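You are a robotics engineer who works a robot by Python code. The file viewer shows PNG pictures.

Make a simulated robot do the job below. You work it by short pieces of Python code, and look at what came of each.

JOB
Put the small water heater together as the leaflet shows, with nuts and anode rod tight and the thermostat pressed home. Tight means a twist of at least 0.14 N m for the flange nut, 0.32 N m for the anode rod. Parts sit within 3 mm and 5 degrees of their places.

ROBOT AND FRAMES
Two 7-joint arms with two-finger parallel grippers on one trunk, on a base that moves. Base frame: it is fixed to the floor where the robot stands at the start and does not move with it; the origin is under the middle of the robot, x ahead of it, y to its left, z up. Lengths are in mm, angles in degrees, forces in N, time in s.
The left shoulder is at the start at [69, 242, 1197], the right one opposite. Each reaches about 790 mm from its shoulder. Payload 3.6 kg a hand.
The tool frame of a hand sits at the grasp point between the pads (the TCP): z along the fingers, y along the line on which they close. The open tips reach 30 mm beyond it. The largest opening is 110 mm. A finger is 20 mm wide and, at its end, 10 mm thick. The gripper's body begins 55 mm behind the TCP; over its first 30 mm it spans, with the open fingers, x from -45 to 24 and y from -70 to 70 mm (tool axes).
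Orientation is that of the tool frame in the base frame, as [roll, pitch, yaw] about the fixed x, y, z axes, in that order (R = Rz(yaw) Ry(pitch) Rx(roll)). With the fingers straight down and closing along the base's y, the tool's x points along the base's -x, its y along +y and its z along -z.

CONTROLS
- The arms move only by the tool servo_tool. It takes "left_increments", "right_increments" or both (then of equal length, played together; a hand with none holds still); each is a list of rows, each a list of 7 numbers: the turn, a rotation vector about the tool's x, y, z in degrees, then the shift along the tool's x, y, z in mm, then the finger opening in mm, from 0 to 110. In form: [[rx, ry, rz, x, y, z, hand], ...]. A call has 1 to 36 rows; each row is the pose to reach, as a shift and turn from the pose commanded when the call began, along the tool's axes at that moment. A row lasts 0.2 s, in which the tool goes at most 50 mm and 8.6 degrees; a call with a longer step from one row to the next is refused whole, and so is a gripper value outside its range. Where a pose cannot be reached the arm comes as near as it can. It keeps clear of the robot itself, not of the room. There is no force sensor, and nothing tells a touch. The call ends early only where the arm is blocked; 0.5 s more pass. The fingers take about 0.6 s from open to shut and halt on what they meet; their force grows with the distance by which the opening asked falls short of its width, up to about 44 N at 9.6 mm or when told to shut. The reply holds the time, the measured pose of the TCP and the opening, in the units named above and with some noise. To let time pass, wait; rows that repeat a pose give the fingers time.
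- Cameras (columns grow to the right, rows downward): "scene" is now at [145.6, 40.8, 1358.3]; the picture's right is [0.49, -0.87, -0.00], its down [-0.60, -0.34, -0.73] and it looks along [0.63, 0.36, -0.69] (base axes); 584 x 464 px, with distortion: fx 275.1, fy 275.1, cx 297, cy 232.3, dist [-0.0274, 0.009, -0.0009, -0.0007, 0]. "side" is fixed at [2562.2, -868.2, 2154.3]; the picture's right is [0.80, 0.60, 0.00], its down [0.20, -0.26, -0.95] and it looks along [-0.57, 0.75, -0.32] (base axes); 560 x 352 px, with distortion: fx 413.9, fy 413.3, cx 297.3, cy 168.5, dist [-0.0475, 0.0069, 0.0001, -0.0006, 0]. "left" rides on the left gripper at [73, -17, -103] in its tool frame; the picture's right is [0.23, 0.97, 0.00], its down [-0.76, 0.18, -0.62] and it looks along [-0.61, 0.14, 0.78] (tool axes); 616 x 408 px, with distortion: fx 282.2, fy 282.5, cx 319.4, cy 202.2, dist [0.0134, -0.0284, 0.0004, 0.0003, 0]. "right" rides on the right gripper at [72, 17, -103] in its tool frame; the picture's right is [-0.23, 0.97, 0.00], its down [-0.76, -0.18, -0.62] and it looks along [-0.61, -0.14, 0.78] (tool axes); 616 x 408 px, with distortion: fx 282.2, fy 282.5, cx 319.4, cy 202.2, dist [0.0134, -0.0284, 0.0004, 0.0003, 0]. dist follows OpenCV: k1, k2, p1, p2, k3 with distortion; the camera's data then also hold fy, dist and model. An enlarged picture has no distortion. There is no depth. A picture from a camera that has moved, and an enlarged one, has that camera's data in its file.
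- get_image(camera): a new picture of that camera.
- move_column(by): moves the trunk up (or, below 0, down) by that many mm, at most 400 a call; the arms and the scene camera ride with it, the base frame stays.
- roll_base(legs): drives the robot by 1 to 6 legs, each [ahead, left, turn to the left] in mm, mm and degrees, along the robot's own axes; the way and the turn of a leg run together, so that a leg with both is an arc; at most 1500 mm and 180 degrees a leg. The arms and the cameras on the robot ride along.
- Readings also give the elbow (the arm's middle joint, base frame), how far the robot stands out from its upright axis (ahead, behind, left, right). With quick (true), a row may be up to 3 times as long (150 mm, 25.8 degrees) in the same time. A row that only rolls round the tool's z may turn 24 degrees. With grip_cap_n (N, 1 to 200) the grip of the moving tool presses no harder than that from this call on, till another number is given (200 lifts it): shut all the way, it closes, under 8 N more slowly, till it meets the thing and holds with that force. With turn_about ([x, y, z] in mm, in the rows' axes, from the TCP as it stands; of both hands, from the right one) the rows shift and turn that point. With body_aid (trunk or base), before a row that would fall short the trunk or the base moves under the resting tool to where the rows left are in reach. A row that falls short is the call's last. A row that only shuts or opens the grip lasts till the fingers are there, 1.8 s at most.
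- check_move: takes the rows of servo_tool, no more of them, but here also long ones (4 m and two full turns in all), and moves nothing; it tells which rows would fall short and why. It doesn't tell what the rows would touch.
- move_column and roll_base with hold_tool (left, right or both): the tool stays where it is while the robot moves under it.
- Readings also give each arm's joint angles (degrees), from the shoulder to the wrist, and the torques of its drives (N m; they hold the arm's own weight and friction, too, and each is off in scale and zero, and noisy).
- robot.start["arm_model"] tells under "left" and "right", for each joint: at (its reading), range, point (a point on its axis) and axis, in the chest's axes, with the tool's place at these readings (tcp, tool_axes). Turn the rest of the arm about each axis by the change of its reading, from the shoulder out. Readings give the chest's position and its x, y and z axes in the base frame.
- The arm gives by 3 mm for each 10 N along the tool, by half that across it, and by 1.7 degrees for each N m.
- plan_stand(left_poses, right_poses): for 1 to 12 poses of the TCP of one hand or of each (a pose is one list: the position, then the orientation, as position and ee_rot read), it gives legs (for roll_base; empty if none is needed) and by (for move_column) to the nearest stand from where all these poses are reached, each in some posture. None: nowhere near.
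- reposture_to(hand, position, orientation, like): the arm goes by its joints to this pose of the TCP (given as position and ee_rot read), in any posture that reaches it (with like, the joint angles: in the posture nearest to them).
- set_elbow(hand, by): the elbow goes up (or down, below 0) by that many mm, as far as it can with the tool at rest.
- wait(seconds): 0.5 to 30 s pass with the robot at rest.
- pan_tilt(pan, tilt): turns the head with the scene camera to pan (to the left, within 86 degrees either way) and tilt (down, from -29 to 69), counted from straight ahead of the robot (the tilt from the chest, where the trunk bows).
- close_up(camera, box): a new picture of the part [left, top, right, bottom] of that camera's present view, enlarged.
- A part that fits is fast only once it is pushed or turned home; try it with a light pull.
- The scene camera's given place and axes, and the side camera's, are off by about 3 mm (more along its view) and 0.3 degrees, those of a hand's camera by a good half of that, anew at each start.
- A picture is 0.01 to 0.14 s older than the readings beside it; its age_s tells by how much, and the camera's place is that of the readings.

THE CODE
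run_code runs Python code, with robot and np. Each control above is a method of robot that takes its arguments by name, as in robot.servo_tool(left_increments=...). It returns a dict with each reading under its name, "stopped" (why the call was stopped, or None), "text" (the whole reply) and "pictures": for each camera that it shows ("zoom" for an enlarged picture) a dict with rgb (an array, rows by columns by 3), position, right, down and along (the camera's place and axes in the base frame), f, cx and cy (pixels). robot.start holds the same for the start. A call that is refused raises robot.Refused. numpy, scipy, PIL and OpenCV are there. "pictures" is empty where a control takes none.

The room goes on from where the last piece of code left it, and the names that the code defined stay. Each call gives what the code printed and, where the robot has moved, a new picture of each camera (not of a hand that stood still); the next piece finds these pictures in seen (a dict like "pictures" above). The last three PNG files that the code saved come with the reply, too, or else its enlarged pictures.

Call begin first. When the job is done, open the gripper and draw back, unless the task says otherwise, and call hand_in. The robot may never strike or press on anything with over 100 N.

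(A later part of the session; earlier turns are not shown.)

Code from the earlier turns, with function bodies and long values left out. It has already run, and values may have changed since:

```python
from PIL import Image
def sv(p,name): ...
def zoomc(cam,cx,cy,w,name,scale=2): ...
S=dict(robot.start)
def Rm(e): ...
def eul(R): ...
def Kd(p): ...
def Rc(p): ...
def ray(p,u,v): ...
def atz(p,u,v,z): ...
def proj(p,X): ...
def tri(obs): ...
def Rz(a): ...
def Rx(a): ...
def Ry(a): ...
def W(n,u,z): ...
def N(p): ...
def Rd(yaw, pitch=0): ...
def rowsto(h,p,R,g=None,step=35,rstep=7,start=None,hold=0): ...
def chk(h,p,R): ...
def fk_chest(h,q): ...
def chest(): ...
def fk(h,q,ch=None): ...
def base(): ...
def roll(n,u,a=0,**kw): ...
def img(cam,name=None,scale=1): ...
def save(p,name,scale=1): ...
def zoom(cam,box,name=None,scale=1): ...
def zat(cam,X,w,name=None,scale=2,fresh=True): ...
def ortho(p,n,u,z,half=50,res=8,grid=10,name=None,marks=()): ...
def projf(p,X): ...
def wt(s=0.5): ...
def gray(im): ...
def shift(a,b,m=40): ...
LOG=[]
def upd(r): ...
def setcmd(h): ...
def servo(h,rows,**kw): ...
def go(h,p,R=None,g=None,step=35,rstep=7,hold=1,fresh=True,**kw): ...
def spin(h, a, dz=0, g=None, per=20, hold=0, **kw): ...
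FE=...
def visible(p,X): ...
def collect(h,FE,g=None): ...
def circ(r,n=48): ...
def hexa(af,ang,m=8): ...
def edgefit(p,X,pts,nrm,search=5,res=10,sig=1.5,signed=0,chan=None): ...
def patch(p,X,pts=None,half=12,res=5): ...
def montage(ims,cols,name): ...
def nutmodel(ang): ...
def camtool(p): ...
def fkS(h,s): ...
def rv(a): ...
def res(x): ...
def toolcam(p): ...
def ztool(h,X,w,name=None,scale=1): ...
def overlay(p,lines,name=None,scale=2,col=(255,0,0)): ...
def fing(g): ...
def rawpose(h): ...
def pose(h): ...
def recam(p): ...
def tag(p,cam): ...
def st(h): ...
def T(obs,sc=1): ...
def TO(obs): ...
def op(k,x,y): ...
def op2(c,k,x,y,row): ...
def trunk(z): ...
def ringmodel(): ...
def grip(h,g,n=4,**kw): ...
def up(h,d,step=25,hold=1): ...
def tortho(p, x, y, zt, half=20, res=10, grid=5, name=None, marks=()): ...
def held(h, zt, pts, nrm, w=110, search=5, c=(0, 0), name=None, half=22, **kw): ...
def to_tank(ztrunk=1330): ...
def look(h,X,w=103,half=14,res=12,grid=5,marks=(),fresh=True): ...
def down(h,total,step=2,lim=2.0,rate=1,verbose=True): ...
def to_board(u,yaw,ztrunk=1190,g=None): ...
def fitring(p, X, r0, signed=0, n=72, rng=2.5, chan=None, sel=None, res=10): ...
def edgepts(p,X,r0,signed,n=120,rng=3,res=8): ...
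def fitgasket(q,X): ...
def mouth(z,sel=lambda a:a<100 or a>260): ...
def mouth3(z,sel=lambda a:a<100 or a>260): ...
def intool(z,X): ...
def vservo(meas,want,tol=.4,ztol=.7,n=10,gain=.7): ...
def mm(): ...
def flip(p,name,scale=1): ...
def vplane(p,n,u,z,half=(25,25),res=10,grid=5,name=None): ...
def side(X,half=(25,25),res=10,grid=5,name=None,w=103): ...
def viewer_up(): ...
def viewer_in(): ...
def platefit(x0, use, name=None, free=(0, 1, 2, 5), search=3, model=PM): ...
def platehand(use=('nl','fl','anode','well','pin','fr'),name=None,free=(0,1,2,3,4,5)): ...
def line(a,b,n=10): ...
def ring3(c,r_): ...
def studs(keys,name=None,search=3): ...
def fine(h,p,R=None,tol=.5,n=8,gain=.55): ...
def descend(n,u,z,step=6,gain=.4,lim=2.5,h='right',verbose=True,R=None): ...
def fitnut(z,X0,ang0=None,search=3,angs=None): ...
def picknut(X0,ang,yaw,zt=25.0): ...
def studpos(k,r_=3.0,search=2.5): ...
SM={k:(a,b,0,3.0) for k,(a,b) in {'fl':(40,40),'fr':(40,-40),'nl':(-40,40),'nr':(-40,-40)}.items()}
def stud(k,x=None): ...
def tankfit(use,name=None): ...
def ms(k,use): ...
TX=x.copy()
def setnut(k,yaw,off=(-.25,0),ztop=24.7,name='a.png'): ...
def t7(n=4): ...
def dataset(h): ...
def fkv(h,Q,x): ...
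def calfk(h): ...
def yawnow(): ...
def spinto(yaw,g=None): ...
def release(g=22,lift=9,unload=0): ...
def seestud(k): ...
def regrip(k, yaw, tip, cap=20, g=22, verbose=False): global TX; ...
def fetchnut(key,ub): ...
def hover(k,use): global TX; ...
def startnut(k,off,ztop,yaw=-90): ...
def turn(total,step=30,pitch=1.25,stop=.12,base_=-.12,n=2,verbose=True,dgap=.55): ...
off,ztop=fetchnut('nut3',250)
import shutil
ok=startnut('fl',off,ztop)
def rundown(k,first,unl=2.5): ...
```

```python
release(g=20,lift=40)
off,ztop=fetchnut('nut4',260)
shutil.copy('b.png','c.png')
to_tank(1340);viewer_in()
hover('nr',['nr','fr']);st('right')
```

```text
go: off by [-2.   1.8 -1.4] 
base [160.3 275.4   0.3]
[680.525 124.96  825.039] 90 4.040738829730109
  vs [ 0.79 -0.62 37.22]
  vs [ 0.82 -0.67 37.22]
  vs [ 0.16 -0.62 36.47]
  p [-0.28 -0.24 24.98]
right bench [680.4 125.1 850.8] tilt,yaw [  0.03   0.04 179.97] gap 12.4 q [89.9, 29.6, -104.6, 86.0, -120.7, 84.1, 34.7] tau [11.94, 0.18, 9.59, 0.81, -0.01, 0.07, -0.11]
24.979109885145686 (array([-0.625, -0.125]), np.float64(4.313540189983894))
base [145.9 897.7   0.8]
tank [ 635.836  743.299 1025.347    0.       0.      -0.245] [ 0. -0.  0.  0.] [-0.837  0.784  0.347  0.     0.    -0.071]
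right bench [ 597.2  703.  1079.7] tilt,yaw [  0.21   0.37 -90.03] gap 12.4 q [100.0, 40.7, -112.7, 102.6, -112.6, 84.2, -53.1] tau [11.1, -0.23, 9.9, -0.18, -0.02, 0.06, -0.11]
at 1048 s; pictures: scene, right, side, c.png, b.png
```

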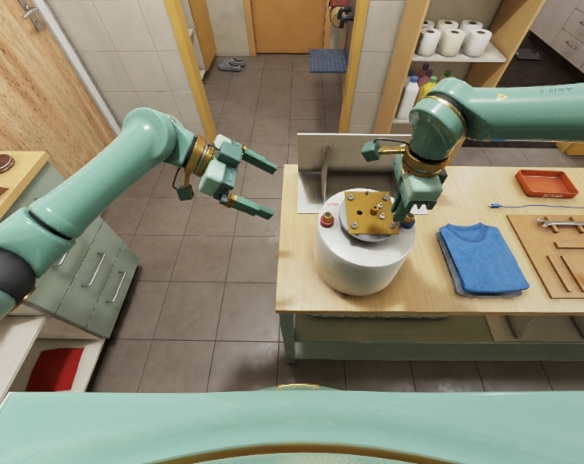

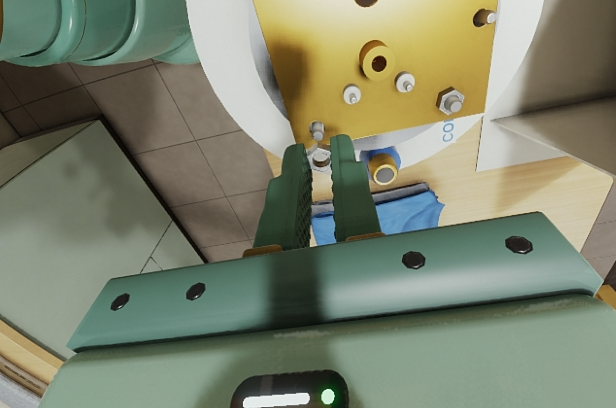

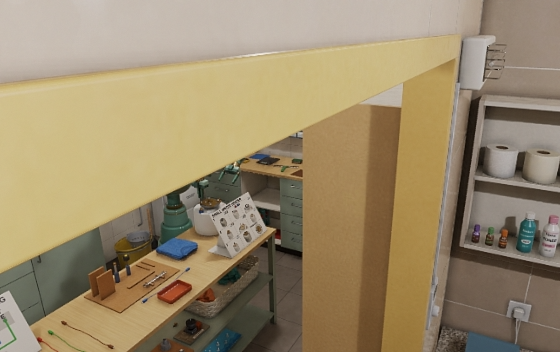

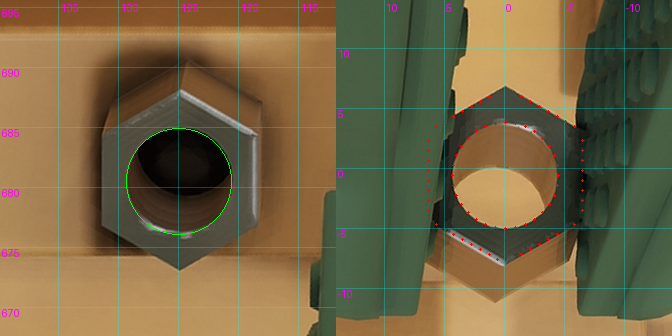

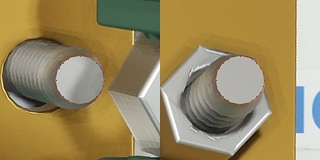

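```python
ok=startnut('nr',off,ztop);print(ok);shutil.copy('a.png','b.png')
zz=N(pose('right')[0])[2]
if ok and abs(zz-(TX[2]-2+ztop))<2.5: rundown('nr',210)
```

```text
hover err [-0.01 -0.26 -0.11]
 cmd 1056.4 [ 594.9  702.9 1056.2] lag -0.2 12.4 [11.17, 0.4, 9.47, 0.23, 0.01, 0.02, -0.12]
 cmd 1054.7 [ 596.2  701.9 1055.5] lag 0.8 12.4 [10.7, -0.52, 8.82, 0.54, 0.03, -0.01, -0.09]
 cmd 1053.2 [ 595.4  702.5 1053.4] lag 0.2 12.4 [10.41, -0.95, 9.79, 1.35, 0.41, 0.0, -0.1]
 cmd 1048.1 [ 596.3  701.9 1048.3] lag 0.2 12.5 [11.08, -0.52, 10.25, 0.95, 0.23, -0.14, -0.08]
 cmd 1047.1 [ 596.3  702.1 1048.2] lag 1.2 12.4 [10.31, -0.83, 9.63, 1.49, 0.47, -0.01, -0.11]
 cmd 1046.1 [ 596.1  701.8 1047.7] lag 1.6 12.4 [10.14, -0.73, 8.96, 1.89, 0.46, -0.14, -0.06]
 cmd 1045.1 [ 596.6  701.6 1048.9] lag 3.8 12.4 [8.72, -1.46, 7.71, 1.43, 0.58, -0.28, -0.14]
stopped True TCP z 1048.7 expected 1047.7
True
   70:0.02/12.4 140:0.03/12.4 210:0.04/12.4
Traceback (most recent call last):
  File "code78", line 4, in <module>
    if ok and abs(zz-(TX[2]-2+ztop))<2.5: rundown('nr',210)
                                          ~~~~~~~^^^^^^^^^^
  File "code76", line 7, in rundown
    y=yawnow();release(g=20,unload=unl);unl=0;regrip(k,y+300,tip,g=20)
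                                              ~~~~~~^^^^^^^^^^^^^^^^^^
  File "code66", line 22, in regrip
    if np.linalg.norm(d)>2.4 or sc<1.5: raise Exception('stud not where expected %s %s'%(d,sc))
                                        ^^^^^^^^^^^^^^^^^^^^^^^^^^^^^^^^^^^^^^^^^^^^^^^^^^^^^^^
Exception: stud not where expected [ 1.25 -2.05  0.  ] 2.236230603219027
at 1070 s; pictures: scene, right, side, a.png, b.png
```

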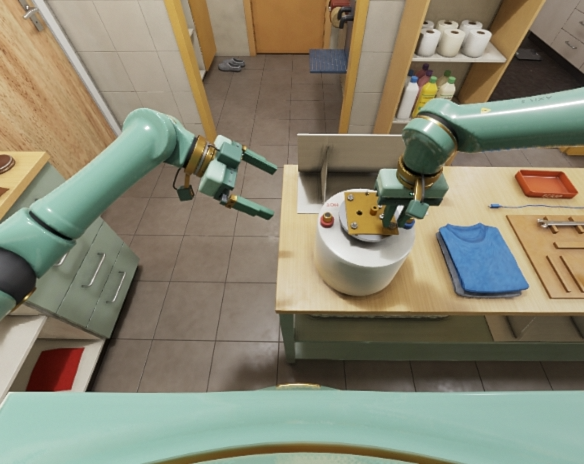

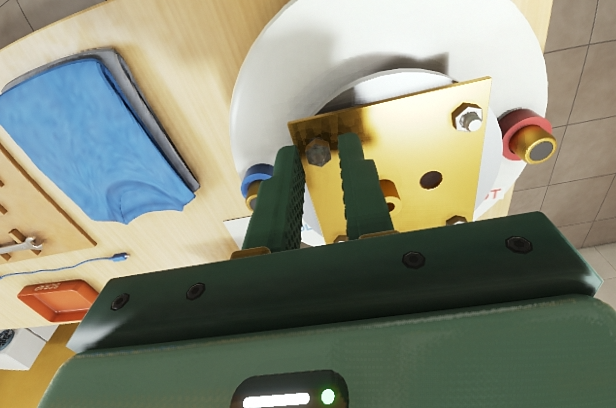

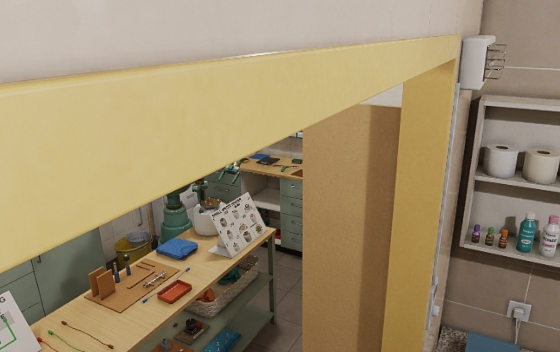

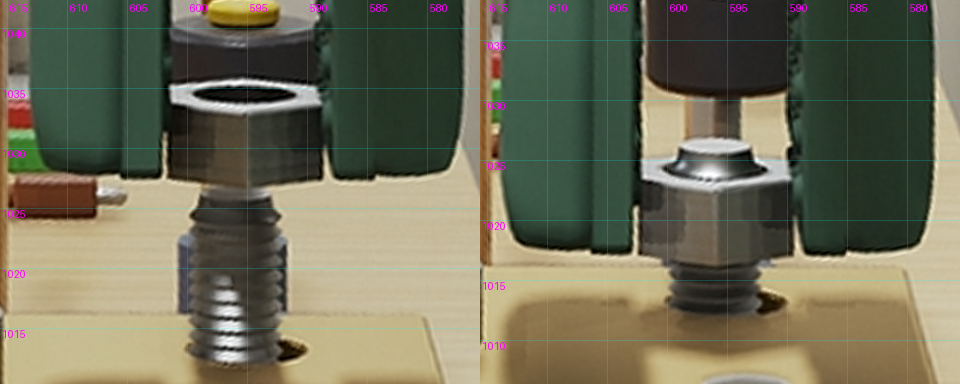

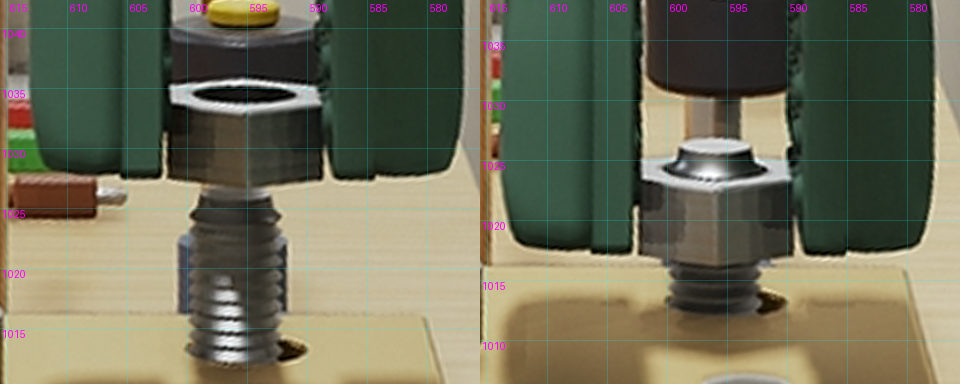

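```python
z,X,sc=seestud('nr');print(X,stud('nr'),sc)
ortho(z,*stud('nr'),half=13,res=14,grid=5,marks=[(X[0],X[1],3)],name='a.png');st('right')
```

```text
[ 596.916  701.42  1025.347] [ 595.666  703.47  1025.347] 2.3160992231609003
right bench [ 596.   702.8 1055.1] tilt,yaw [ 0.22 -0.07 -0.41] gap 20.6 q [102.5, 37.6, -121.4, 101.6, -107.8, 74.9, -138.8] tau [11.18, -0.32, 9.45, -0.26, 0.0, 0.09, -0.13]
at 1070 s; pictures: a.png
```

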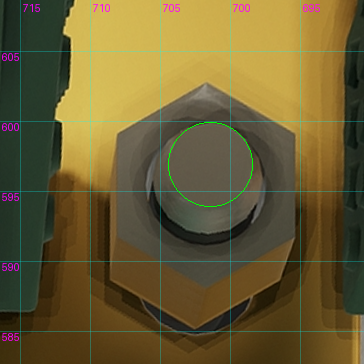

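```python
TX[:2]+=(X-stud('nr'))[:2]*.7
k='nr';tot=210;a=[];t=None;first=True
for tip in (4.6,3.7,3.2,2.8,2.6):
    if t is not None: break
    if first: y=-300;first=False
    else: y=yawnow();release(g=20)
    regrip(k,y+300,tip,g=20)
    c,t=turn(300,step=60 if tot<900 else 15);tot+=c
print('total',tot,t)
side(stud(k)+[0,0,-5],half=(12,20),res=12,name='a.png');
```

```text
Traceback (most recent call last):
  File "code80", line 8, in <module>
    regrip(k,y+300,tip,g=20)
    ~~~~~~^^^^^^^^^^^^^^^^^^
  File "code66", line 22, in regrip
    if np.linalg.norm(d)>2.4 or sc<1.5: raise Exception('stud not where expected %s %s'%(d,sc))
                                        ^^^^^^^^^^^^^^^^^^^^^^^^^^^^^^^^^^^^^^^^^^^^^^^^^^^^^^^
Exception: stud not where expected [2.55  0.425 0.   ] 2.1308258125481228
at 1073 s; pictures: scene, side, 1899_zoom.png
```

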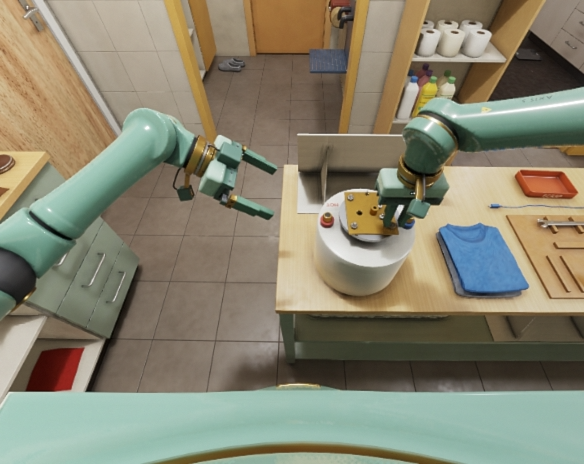

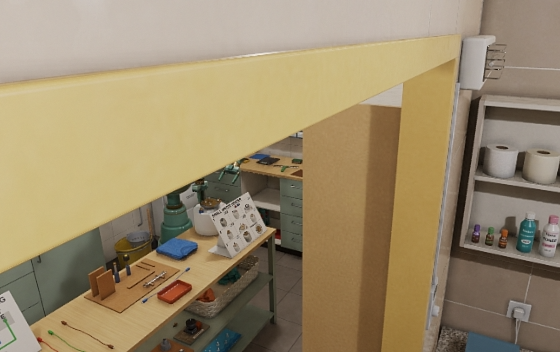

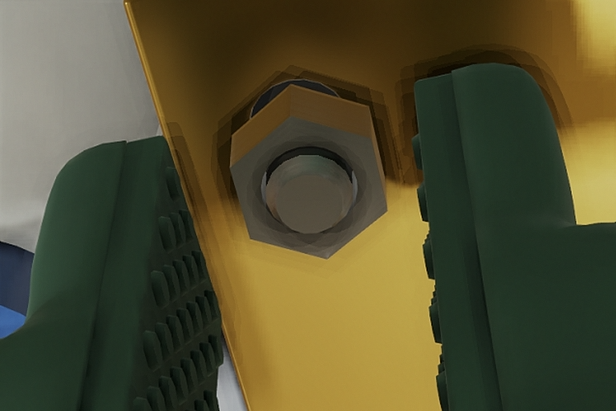

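```python
ND={'nl':7.0,'fr':6.8,'fl':7.0,'nr':2.7}   # nut top below stud top
NA={}
def seenut(k,angs=None,name=None,search=3):
    s_=stud(k);X0=s_-[0,0,ND[k]];z=zat('right',W(*s_),103);c=N(z['position'])
    cp,cn=circ(3.0,16);Y=np.c_[cp+s_[:2],np.full(len(cp),s_[2])];Y=c+(Y-c)*(X0[2]-c[2])/(s_[2]-c[2]);cp=Y[:,:2]-s_[:2]
    best=None
    for a in (angs if angs is not None else range(0,60,4)):
        hp,hn=hexa(13.0,a,10);pts=np.vstack([hp,cp]);X,sc=edgefit(z,X0,pts,np.vstack([hn,cn]),search=search,res=8)
        if best is None or sc>best[2]: best=(X,a,sc,pts)
    X,a,sc,pts=best
    if name: Image.fromarray(patch(z,X,np.repeat(pts,2,0),half=12,res=14)).save(name)
    return z,X+[0,0,ND[k]],sc,a
def seestud(k):
    y=yawnow()+90
    z,X,sc,a=seenut(k,angs=[y-3,y,y+3]);return z,X,sc
z,X,sc,a=seenut('nr',name='a.png');print(X,stud('nr'),sc,a,yawnow())
```

```text
[ 596.491  702.21  1025.347] [ 596.541  702.035 1025.347] 3.384041282087034 32 0.1200022614013699
at 1073 s; pictures: a.png
```

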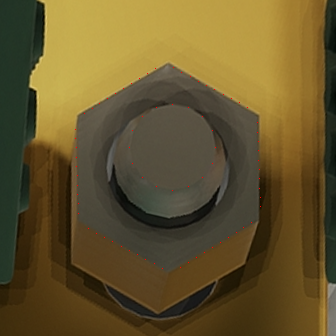

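```python
k='nr';tot=210;t=None;first=True
for tip in (4.6,3.7,3.2,2.8,2.6):
    if t is not None: break
    if first: y=-300;first=False
    else: y=yawnow();release(g=20)
    ND[k]=2.0+tot*1.25/360
    regrip(k,y+300,tip,g=20)
    c,t=turn(300,step=60 if tot<900 else 15);tot+=c
ND[k]=min(7,2.0+tot*1.25/360)
print('total',tot,t)
side(stud(k)+[0,0,-5],half=(12,20),res=12,name='a.png');
```

```text
regrip nr yaw -0.0 tries 0 err [-0.32 -0.3   0.12] d [0.  0.1] gap 12.3 t7 -0.120
   60:-0.04/12.3 120:-0.01/12.3 180:0.01/12.3 240:0.01/12.3 300:-0.04/12.3
regrip nr yaw 0.2 tries 2 err [ 0.26 -0.12  0.24] d [ 0.9 -1.4] gap 12.7 t7 -0.123
   60:-0.03/12.3 120:-0.07/12.3 180:-0.04/12.3 240:-0.03/12.3 300:-0.02/12.3
regrip nr yaw -0.1 tries 3 err [-0.39 -0.14 -0.1 ] d [-0.4  0.5] gap 12.4 t7 -0.133
   60:-0.01/12.4 120:-0.05/12.4 180:-0.01/12.4 240:0.02/12.4 300:-0.03/12.4
regrip nr yaw -0.0 tries 4 err [ 0.01 -0.15 -0.37] d [0.9 1.1] gap 12.2 t7 -0.103
   15:-0.03/12.2 30:-0.03/12.2 45:-0.01/12.2 60:0.00/12.2 75:0.00/12.2 90:-0.02/12.2 105:-0.02/12.2 120:-0.05/12.2 135:-0.00/12.2 150:0.01/12.2 165:0.03/12.2 180:-0.03/12.2 195:-0.02/12.2 210:0.01/12.2 225:0.02/12.2 240:0.02/12.2 255:0.00/12.2 270:-0.01/12.2 285:0.07/12.2 300:0.04/12.2
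regrip nr yaw 0.2 tries 3 err [-0.17  0.43  0.12] d [-0.9 -0.9] gap 12.5 t7 -0.157
   15:0.11/12.5 30:0.11/12.5 45:0.07/12.6 60:0.20/12.5
total 1470 0.195
at 1187 s; pictures: scene, right, side, a.png
```

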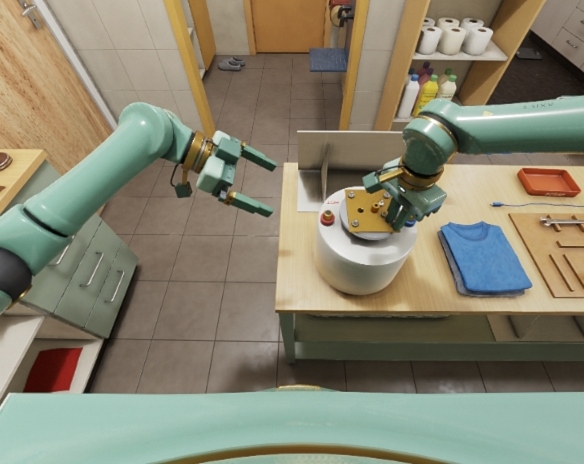

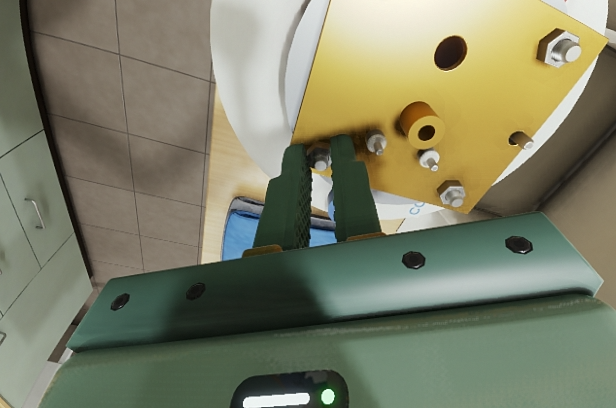

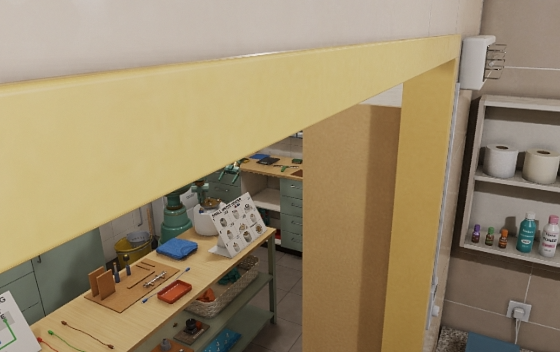

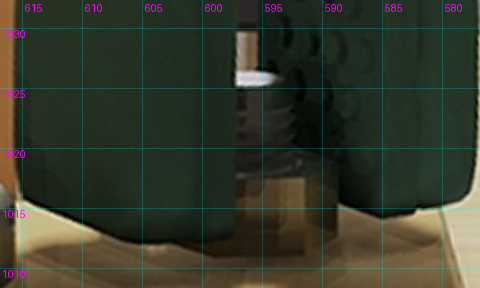

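```python
def tighten(target=.25,step=3,maxang=90,n=6,base_=-.12,dgap=.9):
    g0=S['right_finger_gap'];c=0;out=[];t=t7(n)-base_;out.append('0:%.2f/%.1f'%(t,g0));peak=t
    while c<maxang and t<target:
        d=step if peak>.1 else 2*step
        spin('right',d,dz=0,hold=1);c+=d;t=t7(n)-base_;g=S['right_finger_gap'];peak=max(peak,t)
        out.append('%d:%.2f/%.1f'%(c,t,g))
        if g>g0+dgap or S['stopped']: break
        g0=min(g0,g)
    print('  ',' '.join(out));t=t7(12)-base_;print('   held at %.3f'%t,'yaw %.1f'%yawnow(),S['right_joint torques']);return c,t
servo('right',[[0,0,0,0,0,0,0]]*3,grip_cap_n=200)
print(tighten())
servo('right',[[0,0,0,0,0,0,20]]*3);print('free t7',t7(12))
up('right',12,step=6);wt()
z,X,sc,a=seenut('nr',angs=range(0,60,2),name='a.png');print(X,sc,a,(yawnow()+90)%60)
```

```text
0:0.22/12.1 3:0.15/12.3 6:0.13/12.3 9:0.18/12.2 12:0.23/12.2 15:0.18/12.2 18:0.20/12.2 21:0.17/12.2 24:0.23/12.2 27:0.23/12.2 30:0.22/12.3 33:0.25/12.3 36:0.18/12.3 39:0.27/12.1
   held at 0.152 yaw -98.5 [10.96, -0.07, 9.61, -0.52, -0.19, -0.07, 0.01]
(39, np.float64(0.15166666666666667))
free t7 -0.11333333333333336
[ 596.658  702.23  1025.347] 4.952229584055395 52 50.97382740398322
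at 1243 s; pictures: scene, right, side, a.png
```

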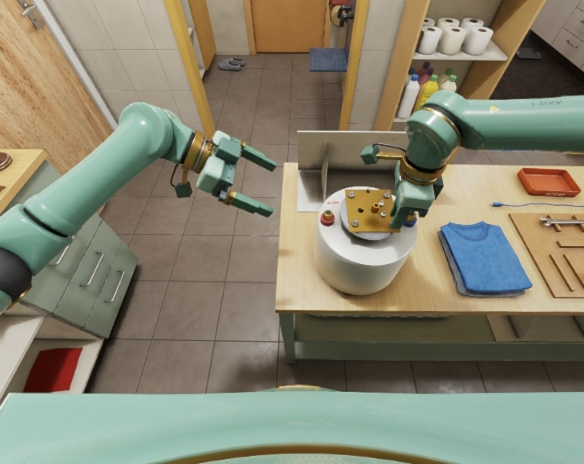

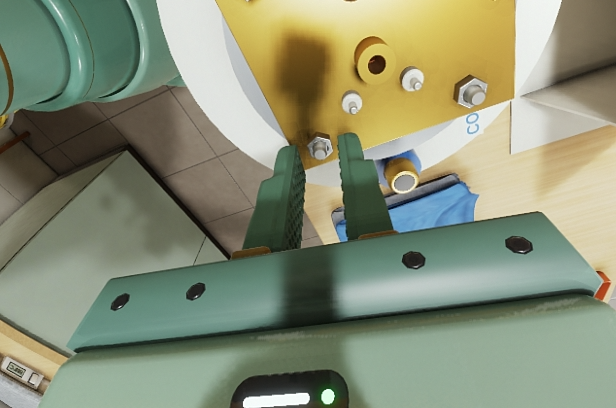

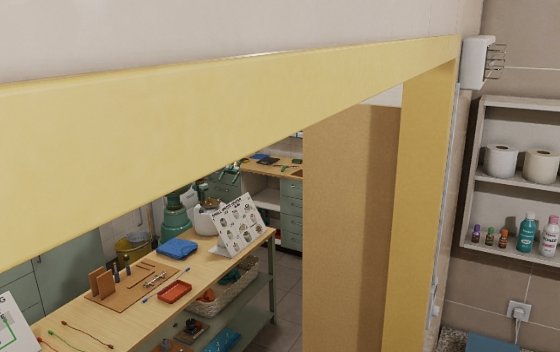

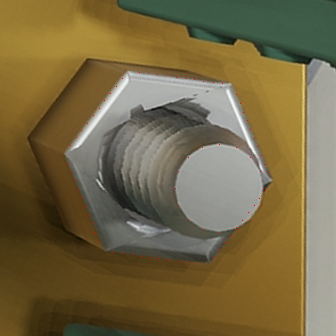

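```python
L=[(s_['time_s'],s_['right_joint angles'][6],s_['right_joint torques'][6]) for s_ in LOG[-135:]]
cur=None;row=[]
for t_,q_,tau in L:
    if cur is not None and abs(q_-cur)>1.5: print('%.1f'%cur,' '.join('%.2f'%v for v in row));row=[]
    cur=q_;row.append(tau+.115)
print('%.1f'%cur,' '.join('%.2f'%v for v in row))
up('right',20);wt()
print(platefit(TX,['nr','fr'],'b.png',free=(0,1,2,5),search=3,model=SM))
```

```text
145.4 0.04 0.03 -0.01 0.01
-139.8 0.01 -0.03 -0.03 -0.01 -0.01 0.01 0.01 -0.01 0.01 0.01 0.01 -0.03 -0.04 -0.04
-125.6 0.12 0.10
-110.7 0.15 0.06
-95.9 0.06 0.09
-81.2 0.17 0.21 0.14 0.24 0.30 0.28 0.12 0.22
-78.3 0.29 0.12 0.03 0.15 0.23 0.04
-75.7 0.29 0.10 0.10 0.04 0.17 0.06
-72.7 0.12 0.27 0.20 0.17 0.12 0.17
-69.5 0.34 0.24 0.28 0.18 0.17 0.15
-66.6 0.30 0.08 0.15 0.23 0.12 0.20
-64.0 0.23 0.33 0.18 0.14 0.20 0.11
-60.8 0.24 0.15 0.11 0.14 0.21 0.15
-57.9 0.29 0.33 0.23 0.17 0.15 0.17
-55.2 0.32 0.23 0.22 0.29 0.11 0.18
-52.2 0.36 0.18 0.23 0.17 0.17 0.14
-49.6 0.39 0.34 0.17 0.23 0.23 0.11
-46.8 0.35 0.18 0.12 0.17 0.12 0.14
-43.5 0.41 0.29 0.26 0.23 0.22 0.20 0.12 0.17 0.12 0.18 0.17 0.08 0.17 0.17 0.11 0.14 0.12 -0.01 -0.00 0.01 0.01 -0.01 0.01 0.01 0.04 -0.03 0.01 -0.01 0.01 0.06 0.01
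(array([ 637.493,  741.392, 1025.973,    0.   ,    0.   ,   -0.172]), array([ 0., -0.,  0.,  0.]))
at 1245 s; pictures: scene, right, side, b.png
```

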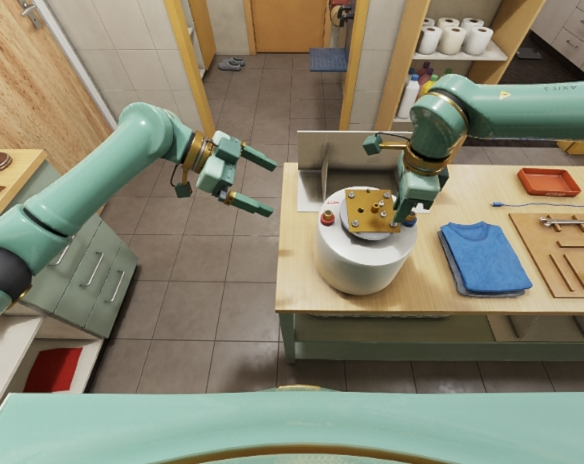

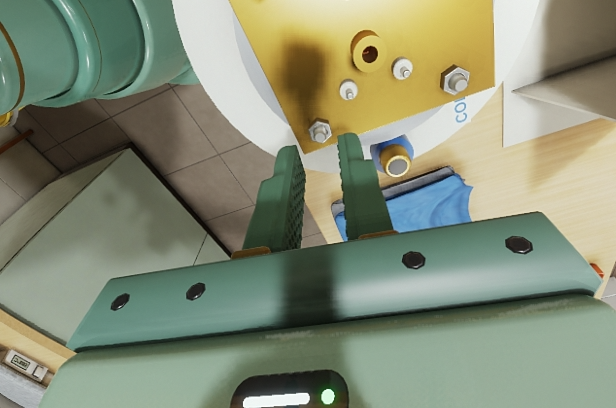

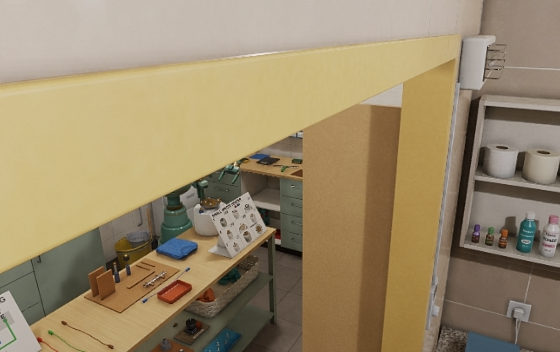

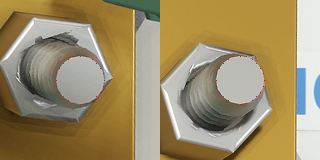

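```python
def tighten(target=.28,step=4,maxang=140,base_=-.115,dgap=.9):
    g0=S['right_finger_gap'];c=0;out=[];T_=[]
    while c<maxang:
        spin('right',step,dz=step*1.25/360,hold=0);c+=step;t=S['right_joint torques'][6]-base_;g=S['right_finger_gap'];T_.append(t)
        out.append('%d:%.2f/%.1f'%(c,t,g))
        if g>g0+dgap or S['stopped']: break
        if len(T_)>=3 and np.mean(T_[-3:])>=target: break
        g0=min(g0,g)
    print('  ',' '.join(out));return c,np.mean(T_[-3:])
def finalnut(k,target=.28,near=-70):
    global TX
    s_=stud(k);b=N(pose('right')[0])
    go('right',W(b[0],b[1],1078),None,g=20);spinto(near)
    go('right',W(s_[0],s_[1],1075),Rd(near),step=20);go('right',W(s_[0],s_[1],1060),Rd(near),step=10);wt()
    z,X,sc,a=seenut(k,angs=range(0,60,3),search=3.5);z,X,sc,a=seenut(k,angs=[a-2,a-1,a,a+1,a+2],name='t.png',search=3.5);im=np.array(Image.open('t.png'))
    print(k,'off',(X-s_).round(1),'ang',a,'score %.1f'%sc);TX[:2]+=(X-s_)[:2]
    yaw=near+((a-90-near+30)%60-30)
    regrip(k,yaw,2.2,cap=20,g=20)
    servo('right',[[0,0,0,0,0,0,0]]*2,grip_cap_n=200)
    r_=tighten(target);y=yawnow();release(g=20,lift=14);wt()
    z,X,sc,a2=seenut(k,angs=range(0,60,2));print('   ->',r_,'nut ang',a2,'hand',round((y+90)%60,1));NA[k]=a2
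    return im
ND.update(nl=7.2,fl=7.1,fr=6.9,nr=7.2);NA['nr']=52
TX[:3]=[637,742,1025.3]
ims=[finalnut('fl')];montage(ims,3,'a.png')
```

```text
fl off [ 0.8 -0.9  0. ] ang 29 score 4.2
regrip fl yaw -60.7 tries 2 err [-0.38  0.15  0.01] d [-0.1  0.5] gap 12.2 t7 -0.050
   4:0.15/12.2 8:0.29/12.2 12:0.30/12.2 16:0.28/12.2
   -> (16, np.float64(0.2916666666666667)) nut ang 14 hand 13.8
at 1263 s; pictures: scene, right, side, t.png, a.png
```

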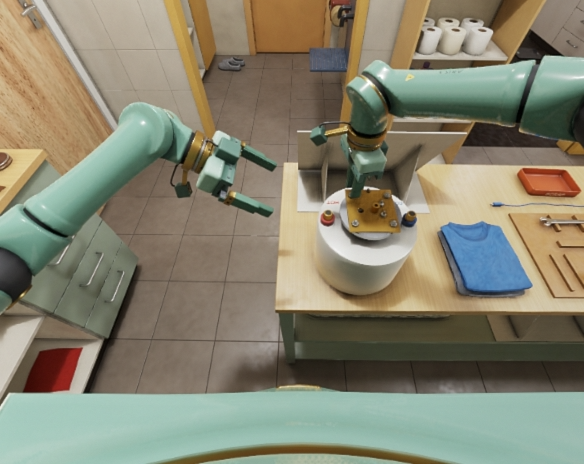

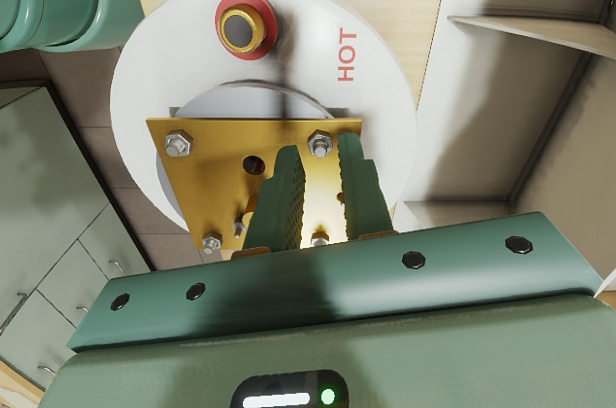

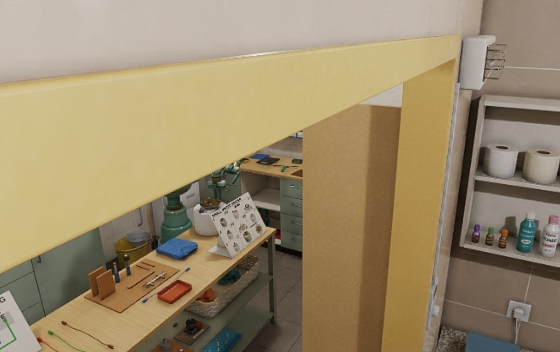

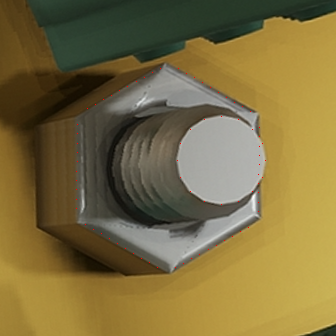

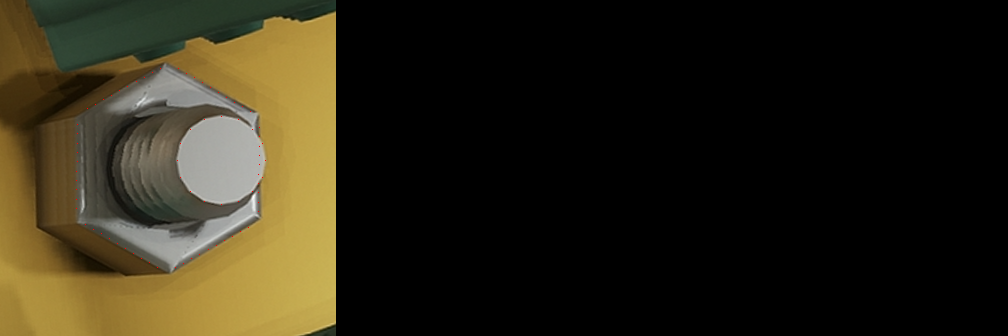

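```python
ims=[finalnut('fr'),finalnut('nl')];montage(ims,2,'t.png')
```

```text
fr off [ 0.3 -0.4  0. ] ang 50 score 5.1
regrip fr yaw -99.9 tries 2 err [-0.04 -0.46  0.12] d [-0.1  0. ] gap 12.4 t7 -0.130
   4:0.01/11.9 8:0.04/11.9 12:0.01/11.9 16:0.04/11.9 20:-0.03/11.9 24:-0.00/11.9 28:0.04/11.9 32:0.09/11.9 36:0.07/11.9 40:0.01/11.9 44:0.10/11.9 48:0.08/11.9 52:0.10/11.9 56:0.12/11.9 60:0.11/11.9 64:0.14/11.9 68:0.15/11.9 72:0.21/11.9 76:0.20/11.9 80:0.22/11.9 84:0.21/11.9 88:0.22/11.9 92:0.27/11.9 96:0.28/12.0 100:0.27/12.0 104:0.33/12.0
   -> (104, np.float64(0.28833333333333333)) nut ang 8 hand 6.4
nl off [-2.2  0.5  0. ] ang 37 score 4.1
regrip nl yaw -52.9 tries 1 err [ 0.4   0.08 -0.25] d [0.  0.1] gap 12.1 t7 -0.070
   4:0.36/12.2 8:0.43/12.3 12:0.33/12.6
   -> (12, np.float64(0.375)) nut ang 34 hand 25.6
at 1311 s; pictures: scene, right, side, t.png
```

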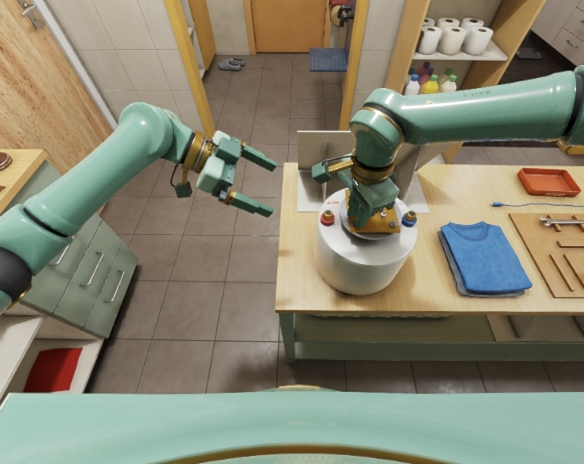

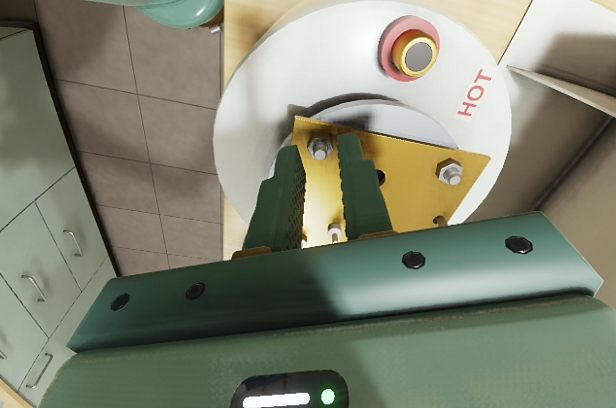

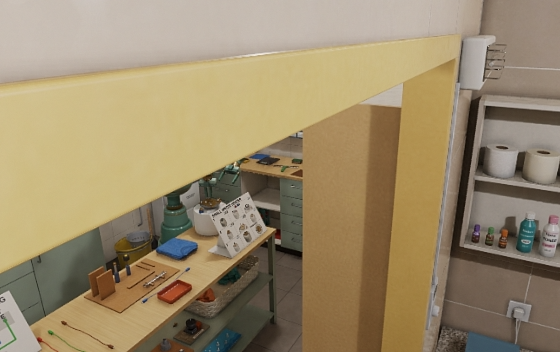

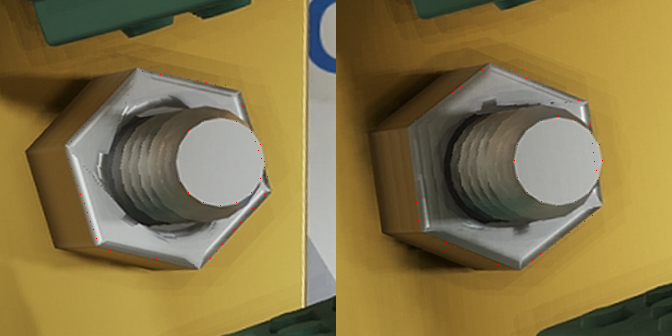

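```python
up('right',30);spinto(0)
viewer_up();to_board(190,0,ztrunk=1260,g=28)
A0=FE['anode']+[.5,0,0]
go('right',W(A0[0],A0[1],1040),Rd(0));go('right',W(A0[0],A0[1],990),Rd(0),step=15);wt();st('right')
def fithex(z,X0,angs,af=12.9,search=3):
    best=None
    for a in angs:
        X,sc=edgefit(z,X0,*hexa(af,a,12),search=search)
        if best is None or sc>best[2]: best=(X,a,sc)
    return best
Z1=zat('right',W(*A0),103);X1,a1,s1=fithex(Z1,A0,range(84,97,2));print(X1,a1,s1)
go('right',W(A0[0],A0[1],990),Rd(-90));wt()
Z2=zat('right',W(*A0),103);X2,a2,s2=fithex(Z2,A0,range(84,97,2));print(X2,a2,s2,TO([(Z1,X1),(Z2,X2)]))
montage([patch(Z1,X1,hexa(12.9,a1,12)[0],half=14,res=10),patch(Z2,X2,hexa(12.9,a2,12)[0],half=14,res=10)],2,'a.png')
zat('side',W(576,10,900),35,'b.png',1.5);
```

```text
base [142.5 190.7   0.1]
right bench [577.1 -24.6 990. ] tilt,yaw [ 0.05 -0.09  0.24] gap 27.7 q [103.2, 44.9, -115.2, 110.5, -115.2, 82.6, -139.4] tau [10.37, 0.11, 9.5, 0.21, 0.04, 0.08, -0.09]
[575.889 -25.306 931.295] 90 4.279274091398837
[576.239 -24.806 931.295] 90 4.778581924120936 (array([576.2, -25.3, 930.4]), array([0.11, 0.11]))
at 1330 s; pictures: scene, right, left, side, a.png, b.png
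```

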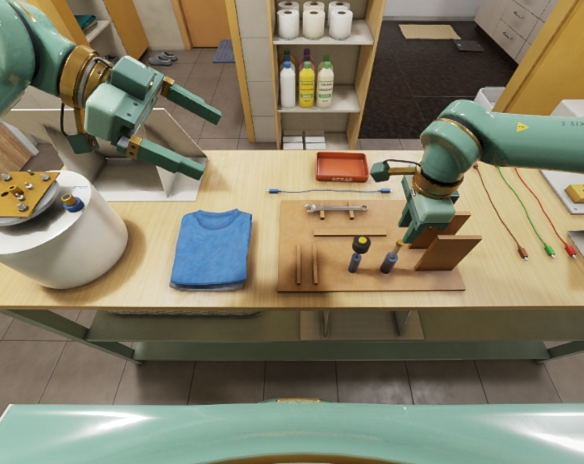

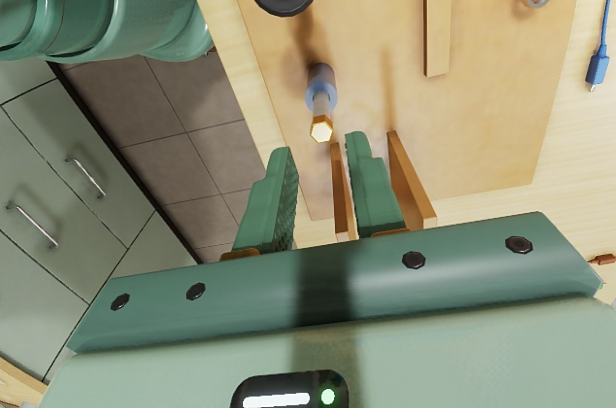

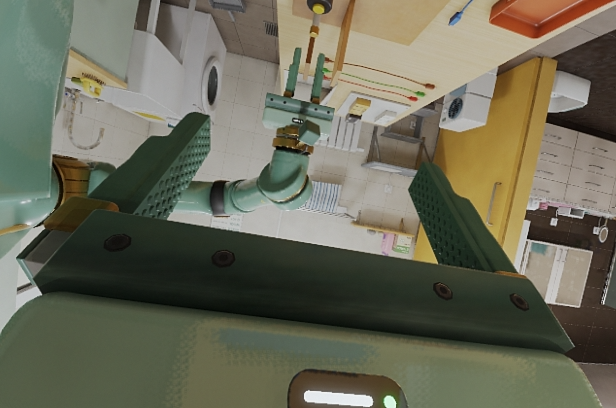

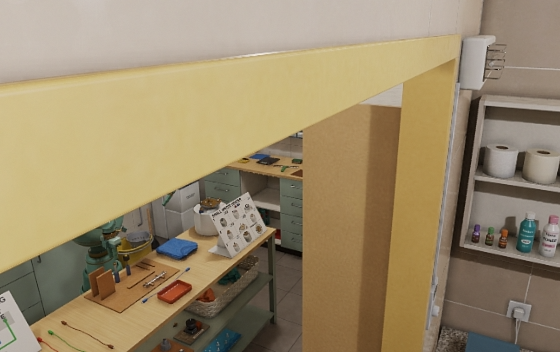

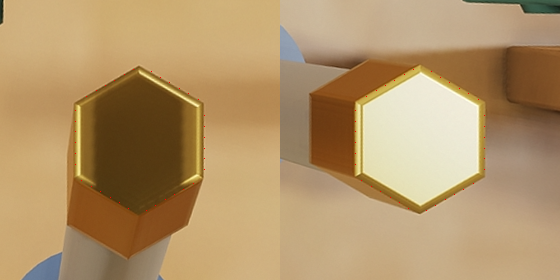

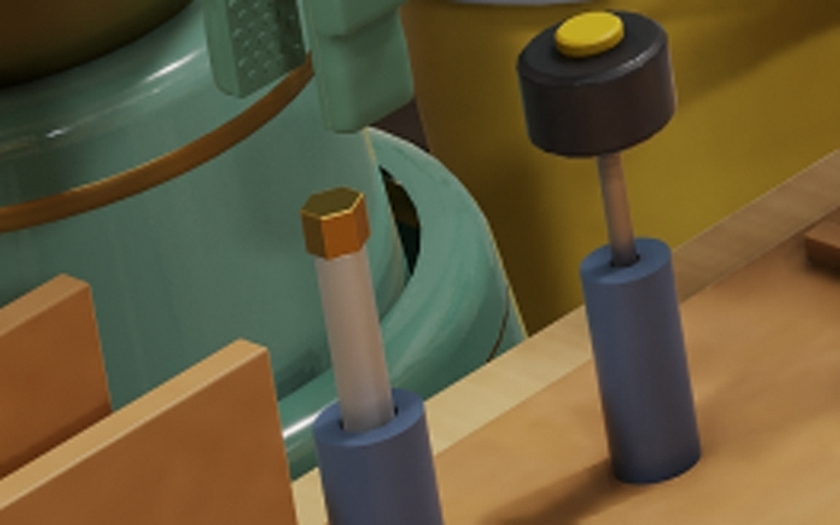

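```python
A0=np.array([576.2,-25.3,930.6])
go('right',W(A0[0],A0[1],990),Rd(0));go('right',W(A0[0],A0[1],965),Rd(0),step=10);fine('right',W(A0[0],A0[1],965),Rd(0),tol=.8)
def m():
    z=zat('right',W(*A0),103);X,a,s_=fithex(z,A0,[90],search=2.5);return intool(z,X)
servo('right',[[0,0,0,0,0,5,28],[0,0,0,0,0,10,28],[0,0,0,0,0,13.5,28],[0,0,0,0,0,13.5,28]])
for i in range(14):
    wt();a=m();e=a-[0,0,20.5];print('  p',a.round(2))
    if abs(e[0])<.3 and abs(e[1])<.5 and abs(e[2])<.6: break
    servo('right',[[0,0,0,-e[0]*.55,e[1]*.55,e[2]*.55,28]]*2)
servo('right',[[0,0,0,0,0,0,0]]*6,grip_cap_n=30);wt();st('right');AZ=a[2]
b=N(pose('right')[0])
up('right',15,step=5);wt();print(held('right',AZ,*hexa(12.9,90,12),w=103,search=2,name='a.png',half=14))
go('right',W(b[0],b[1],1075),Rd(0),step=10);wt();st('right')
flip(zat('left',W(576,-25,990),180),'b.png',1.3)
```

```text
p [ 0.83  0.15 20.79]
  p [ 0.39  0.14 21.45]
  p [ 0.15  0.06 20.1 ]
right bench [576.4 -24.8 950.7] tilt,yaw [-0.05  0.13 -0.29] gap 11.8 q [97.8, 43.7, -115.8, 108.0, -118.1, 78.9, -137.1] tau [9.7, -0.13, 8.55, 0.74, 0.19, 0.15, -0.13]
(array([ 0.225, -0.125]), np.float64(2.7410134278946288))
right bench [ 575.3  -24.4 1075.7] tilt,yaw [-0.03  0.01  0.05] gap 11.8 q [113.4, 46.6, -111.6, 112.8, -109.3, 93.1, -145.0] tau [9.74, -1.35, 9.8, -1.24, 0.01, 0.08, -0.08]
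at 1348 s; pictures: scene, right, side, a.png, b.png
```

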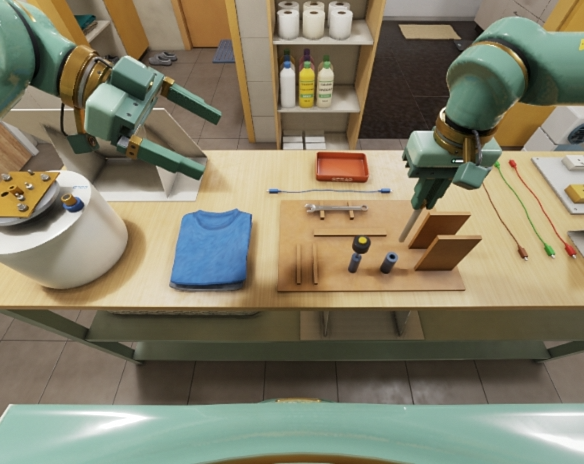

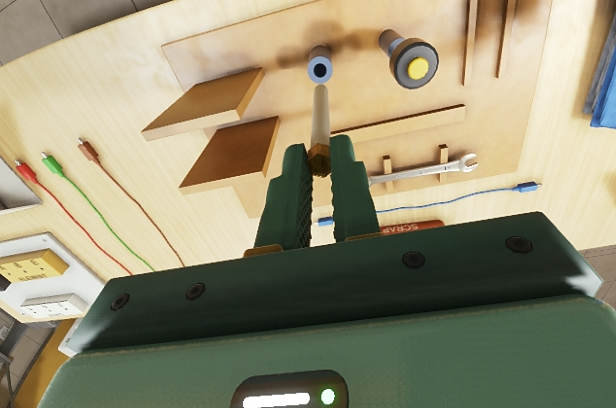

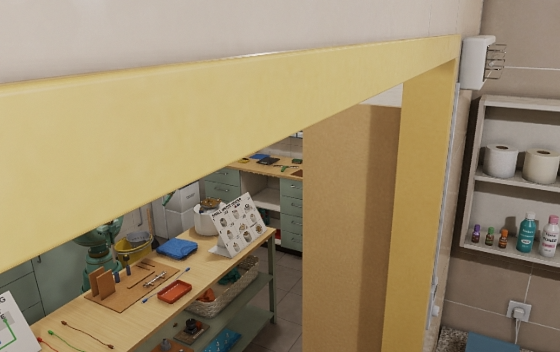

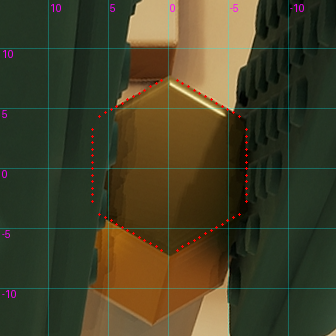

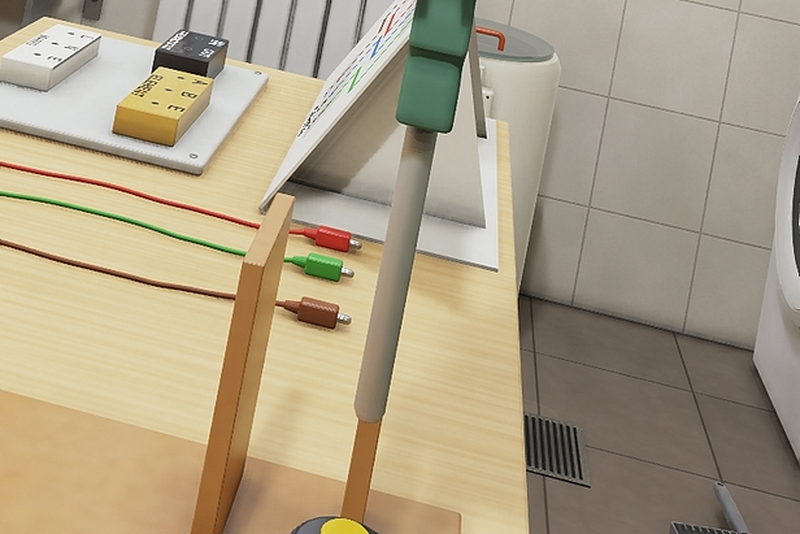

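```python
trunk(1340)
p,R=pose('right');go('right',W(620,base()[1]-160,1230),R,step=25)
roll(150,900);viewer_in()
go('right',W(636,766,1230),Rd(0),step=20);go('right',W(636,766,1185),Rd(0),step=12);wt();st('right')
ims=[];RP=[]
for yaw in (0,-180,-90):
    spinto(yaw);fine('right',W(636,766,1185),Rd(yaw),tol=.8);wt();st('right')
    z=zat('left',W(636,766,1095),190);RP.append((z,pose('right')));ims.append(vplane(z,636,766,1095,half=(75,20),res=6,grid=10))
montage(ims,3,'a.png')
x,e=platefit(TX,['nl','fl','nr','fr'],'b.png',free=(0,1,2,5),search=3.5,model=SM);print(x,e)
```

```text
base [149.  892.    0.6]
right bench [ 635.4  766.4 1185.5] tilt,yaw [ 0.22 -0.04  0.01] gap 11.8 q [108.7, 28.1, -105.8, 90.5, -105.8, 98.3, -149.8] tau [11.92, 0.25, 9.97, -1.8, 0.02, 0.1, -0.17]
right bench [ 635.6  765.6 1184.8] tilt,yaw [-0.26 -0.05 -0.04] gap 11.8 q [108.8, 27.9, -106.1, 90.4, -106.0, 98.5, -149.8] tau [12.12, 0.03, 9.94, -1.95, 0.05, 0.07, -0.09]
right bench [ 636.1  766.  1185.4] tilt,yaw [ -0.01  -0.13 179.98] gap 11.8 q [97.5, 29.2, -89.9, 90.0, -122.8, 113.1, 24.6] tau [12.13, 0.04, 10.35, -0.18, 0.03, 0.03, -0.11]
right bench [ 636.2  765.9 1185.1] tilt,yaw [  0.35   0.09 -89.88] gap 11.8 q [104.5, 28.9, -99.9, 90.5, -112.3, 103.4, -61.3] tau [12.25, -0.37, 10.26, -1.15, -0.03, 0.03, -0.09]
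[ 637.096  741.915 1028.015    0.       0.       0.471] [-0.66 -1.09 -0.01 -0.01 -0.43  1.76  1.1  -0.66]
at 1375 s; pictures: scene, right, left, side, a.png, b.png
```

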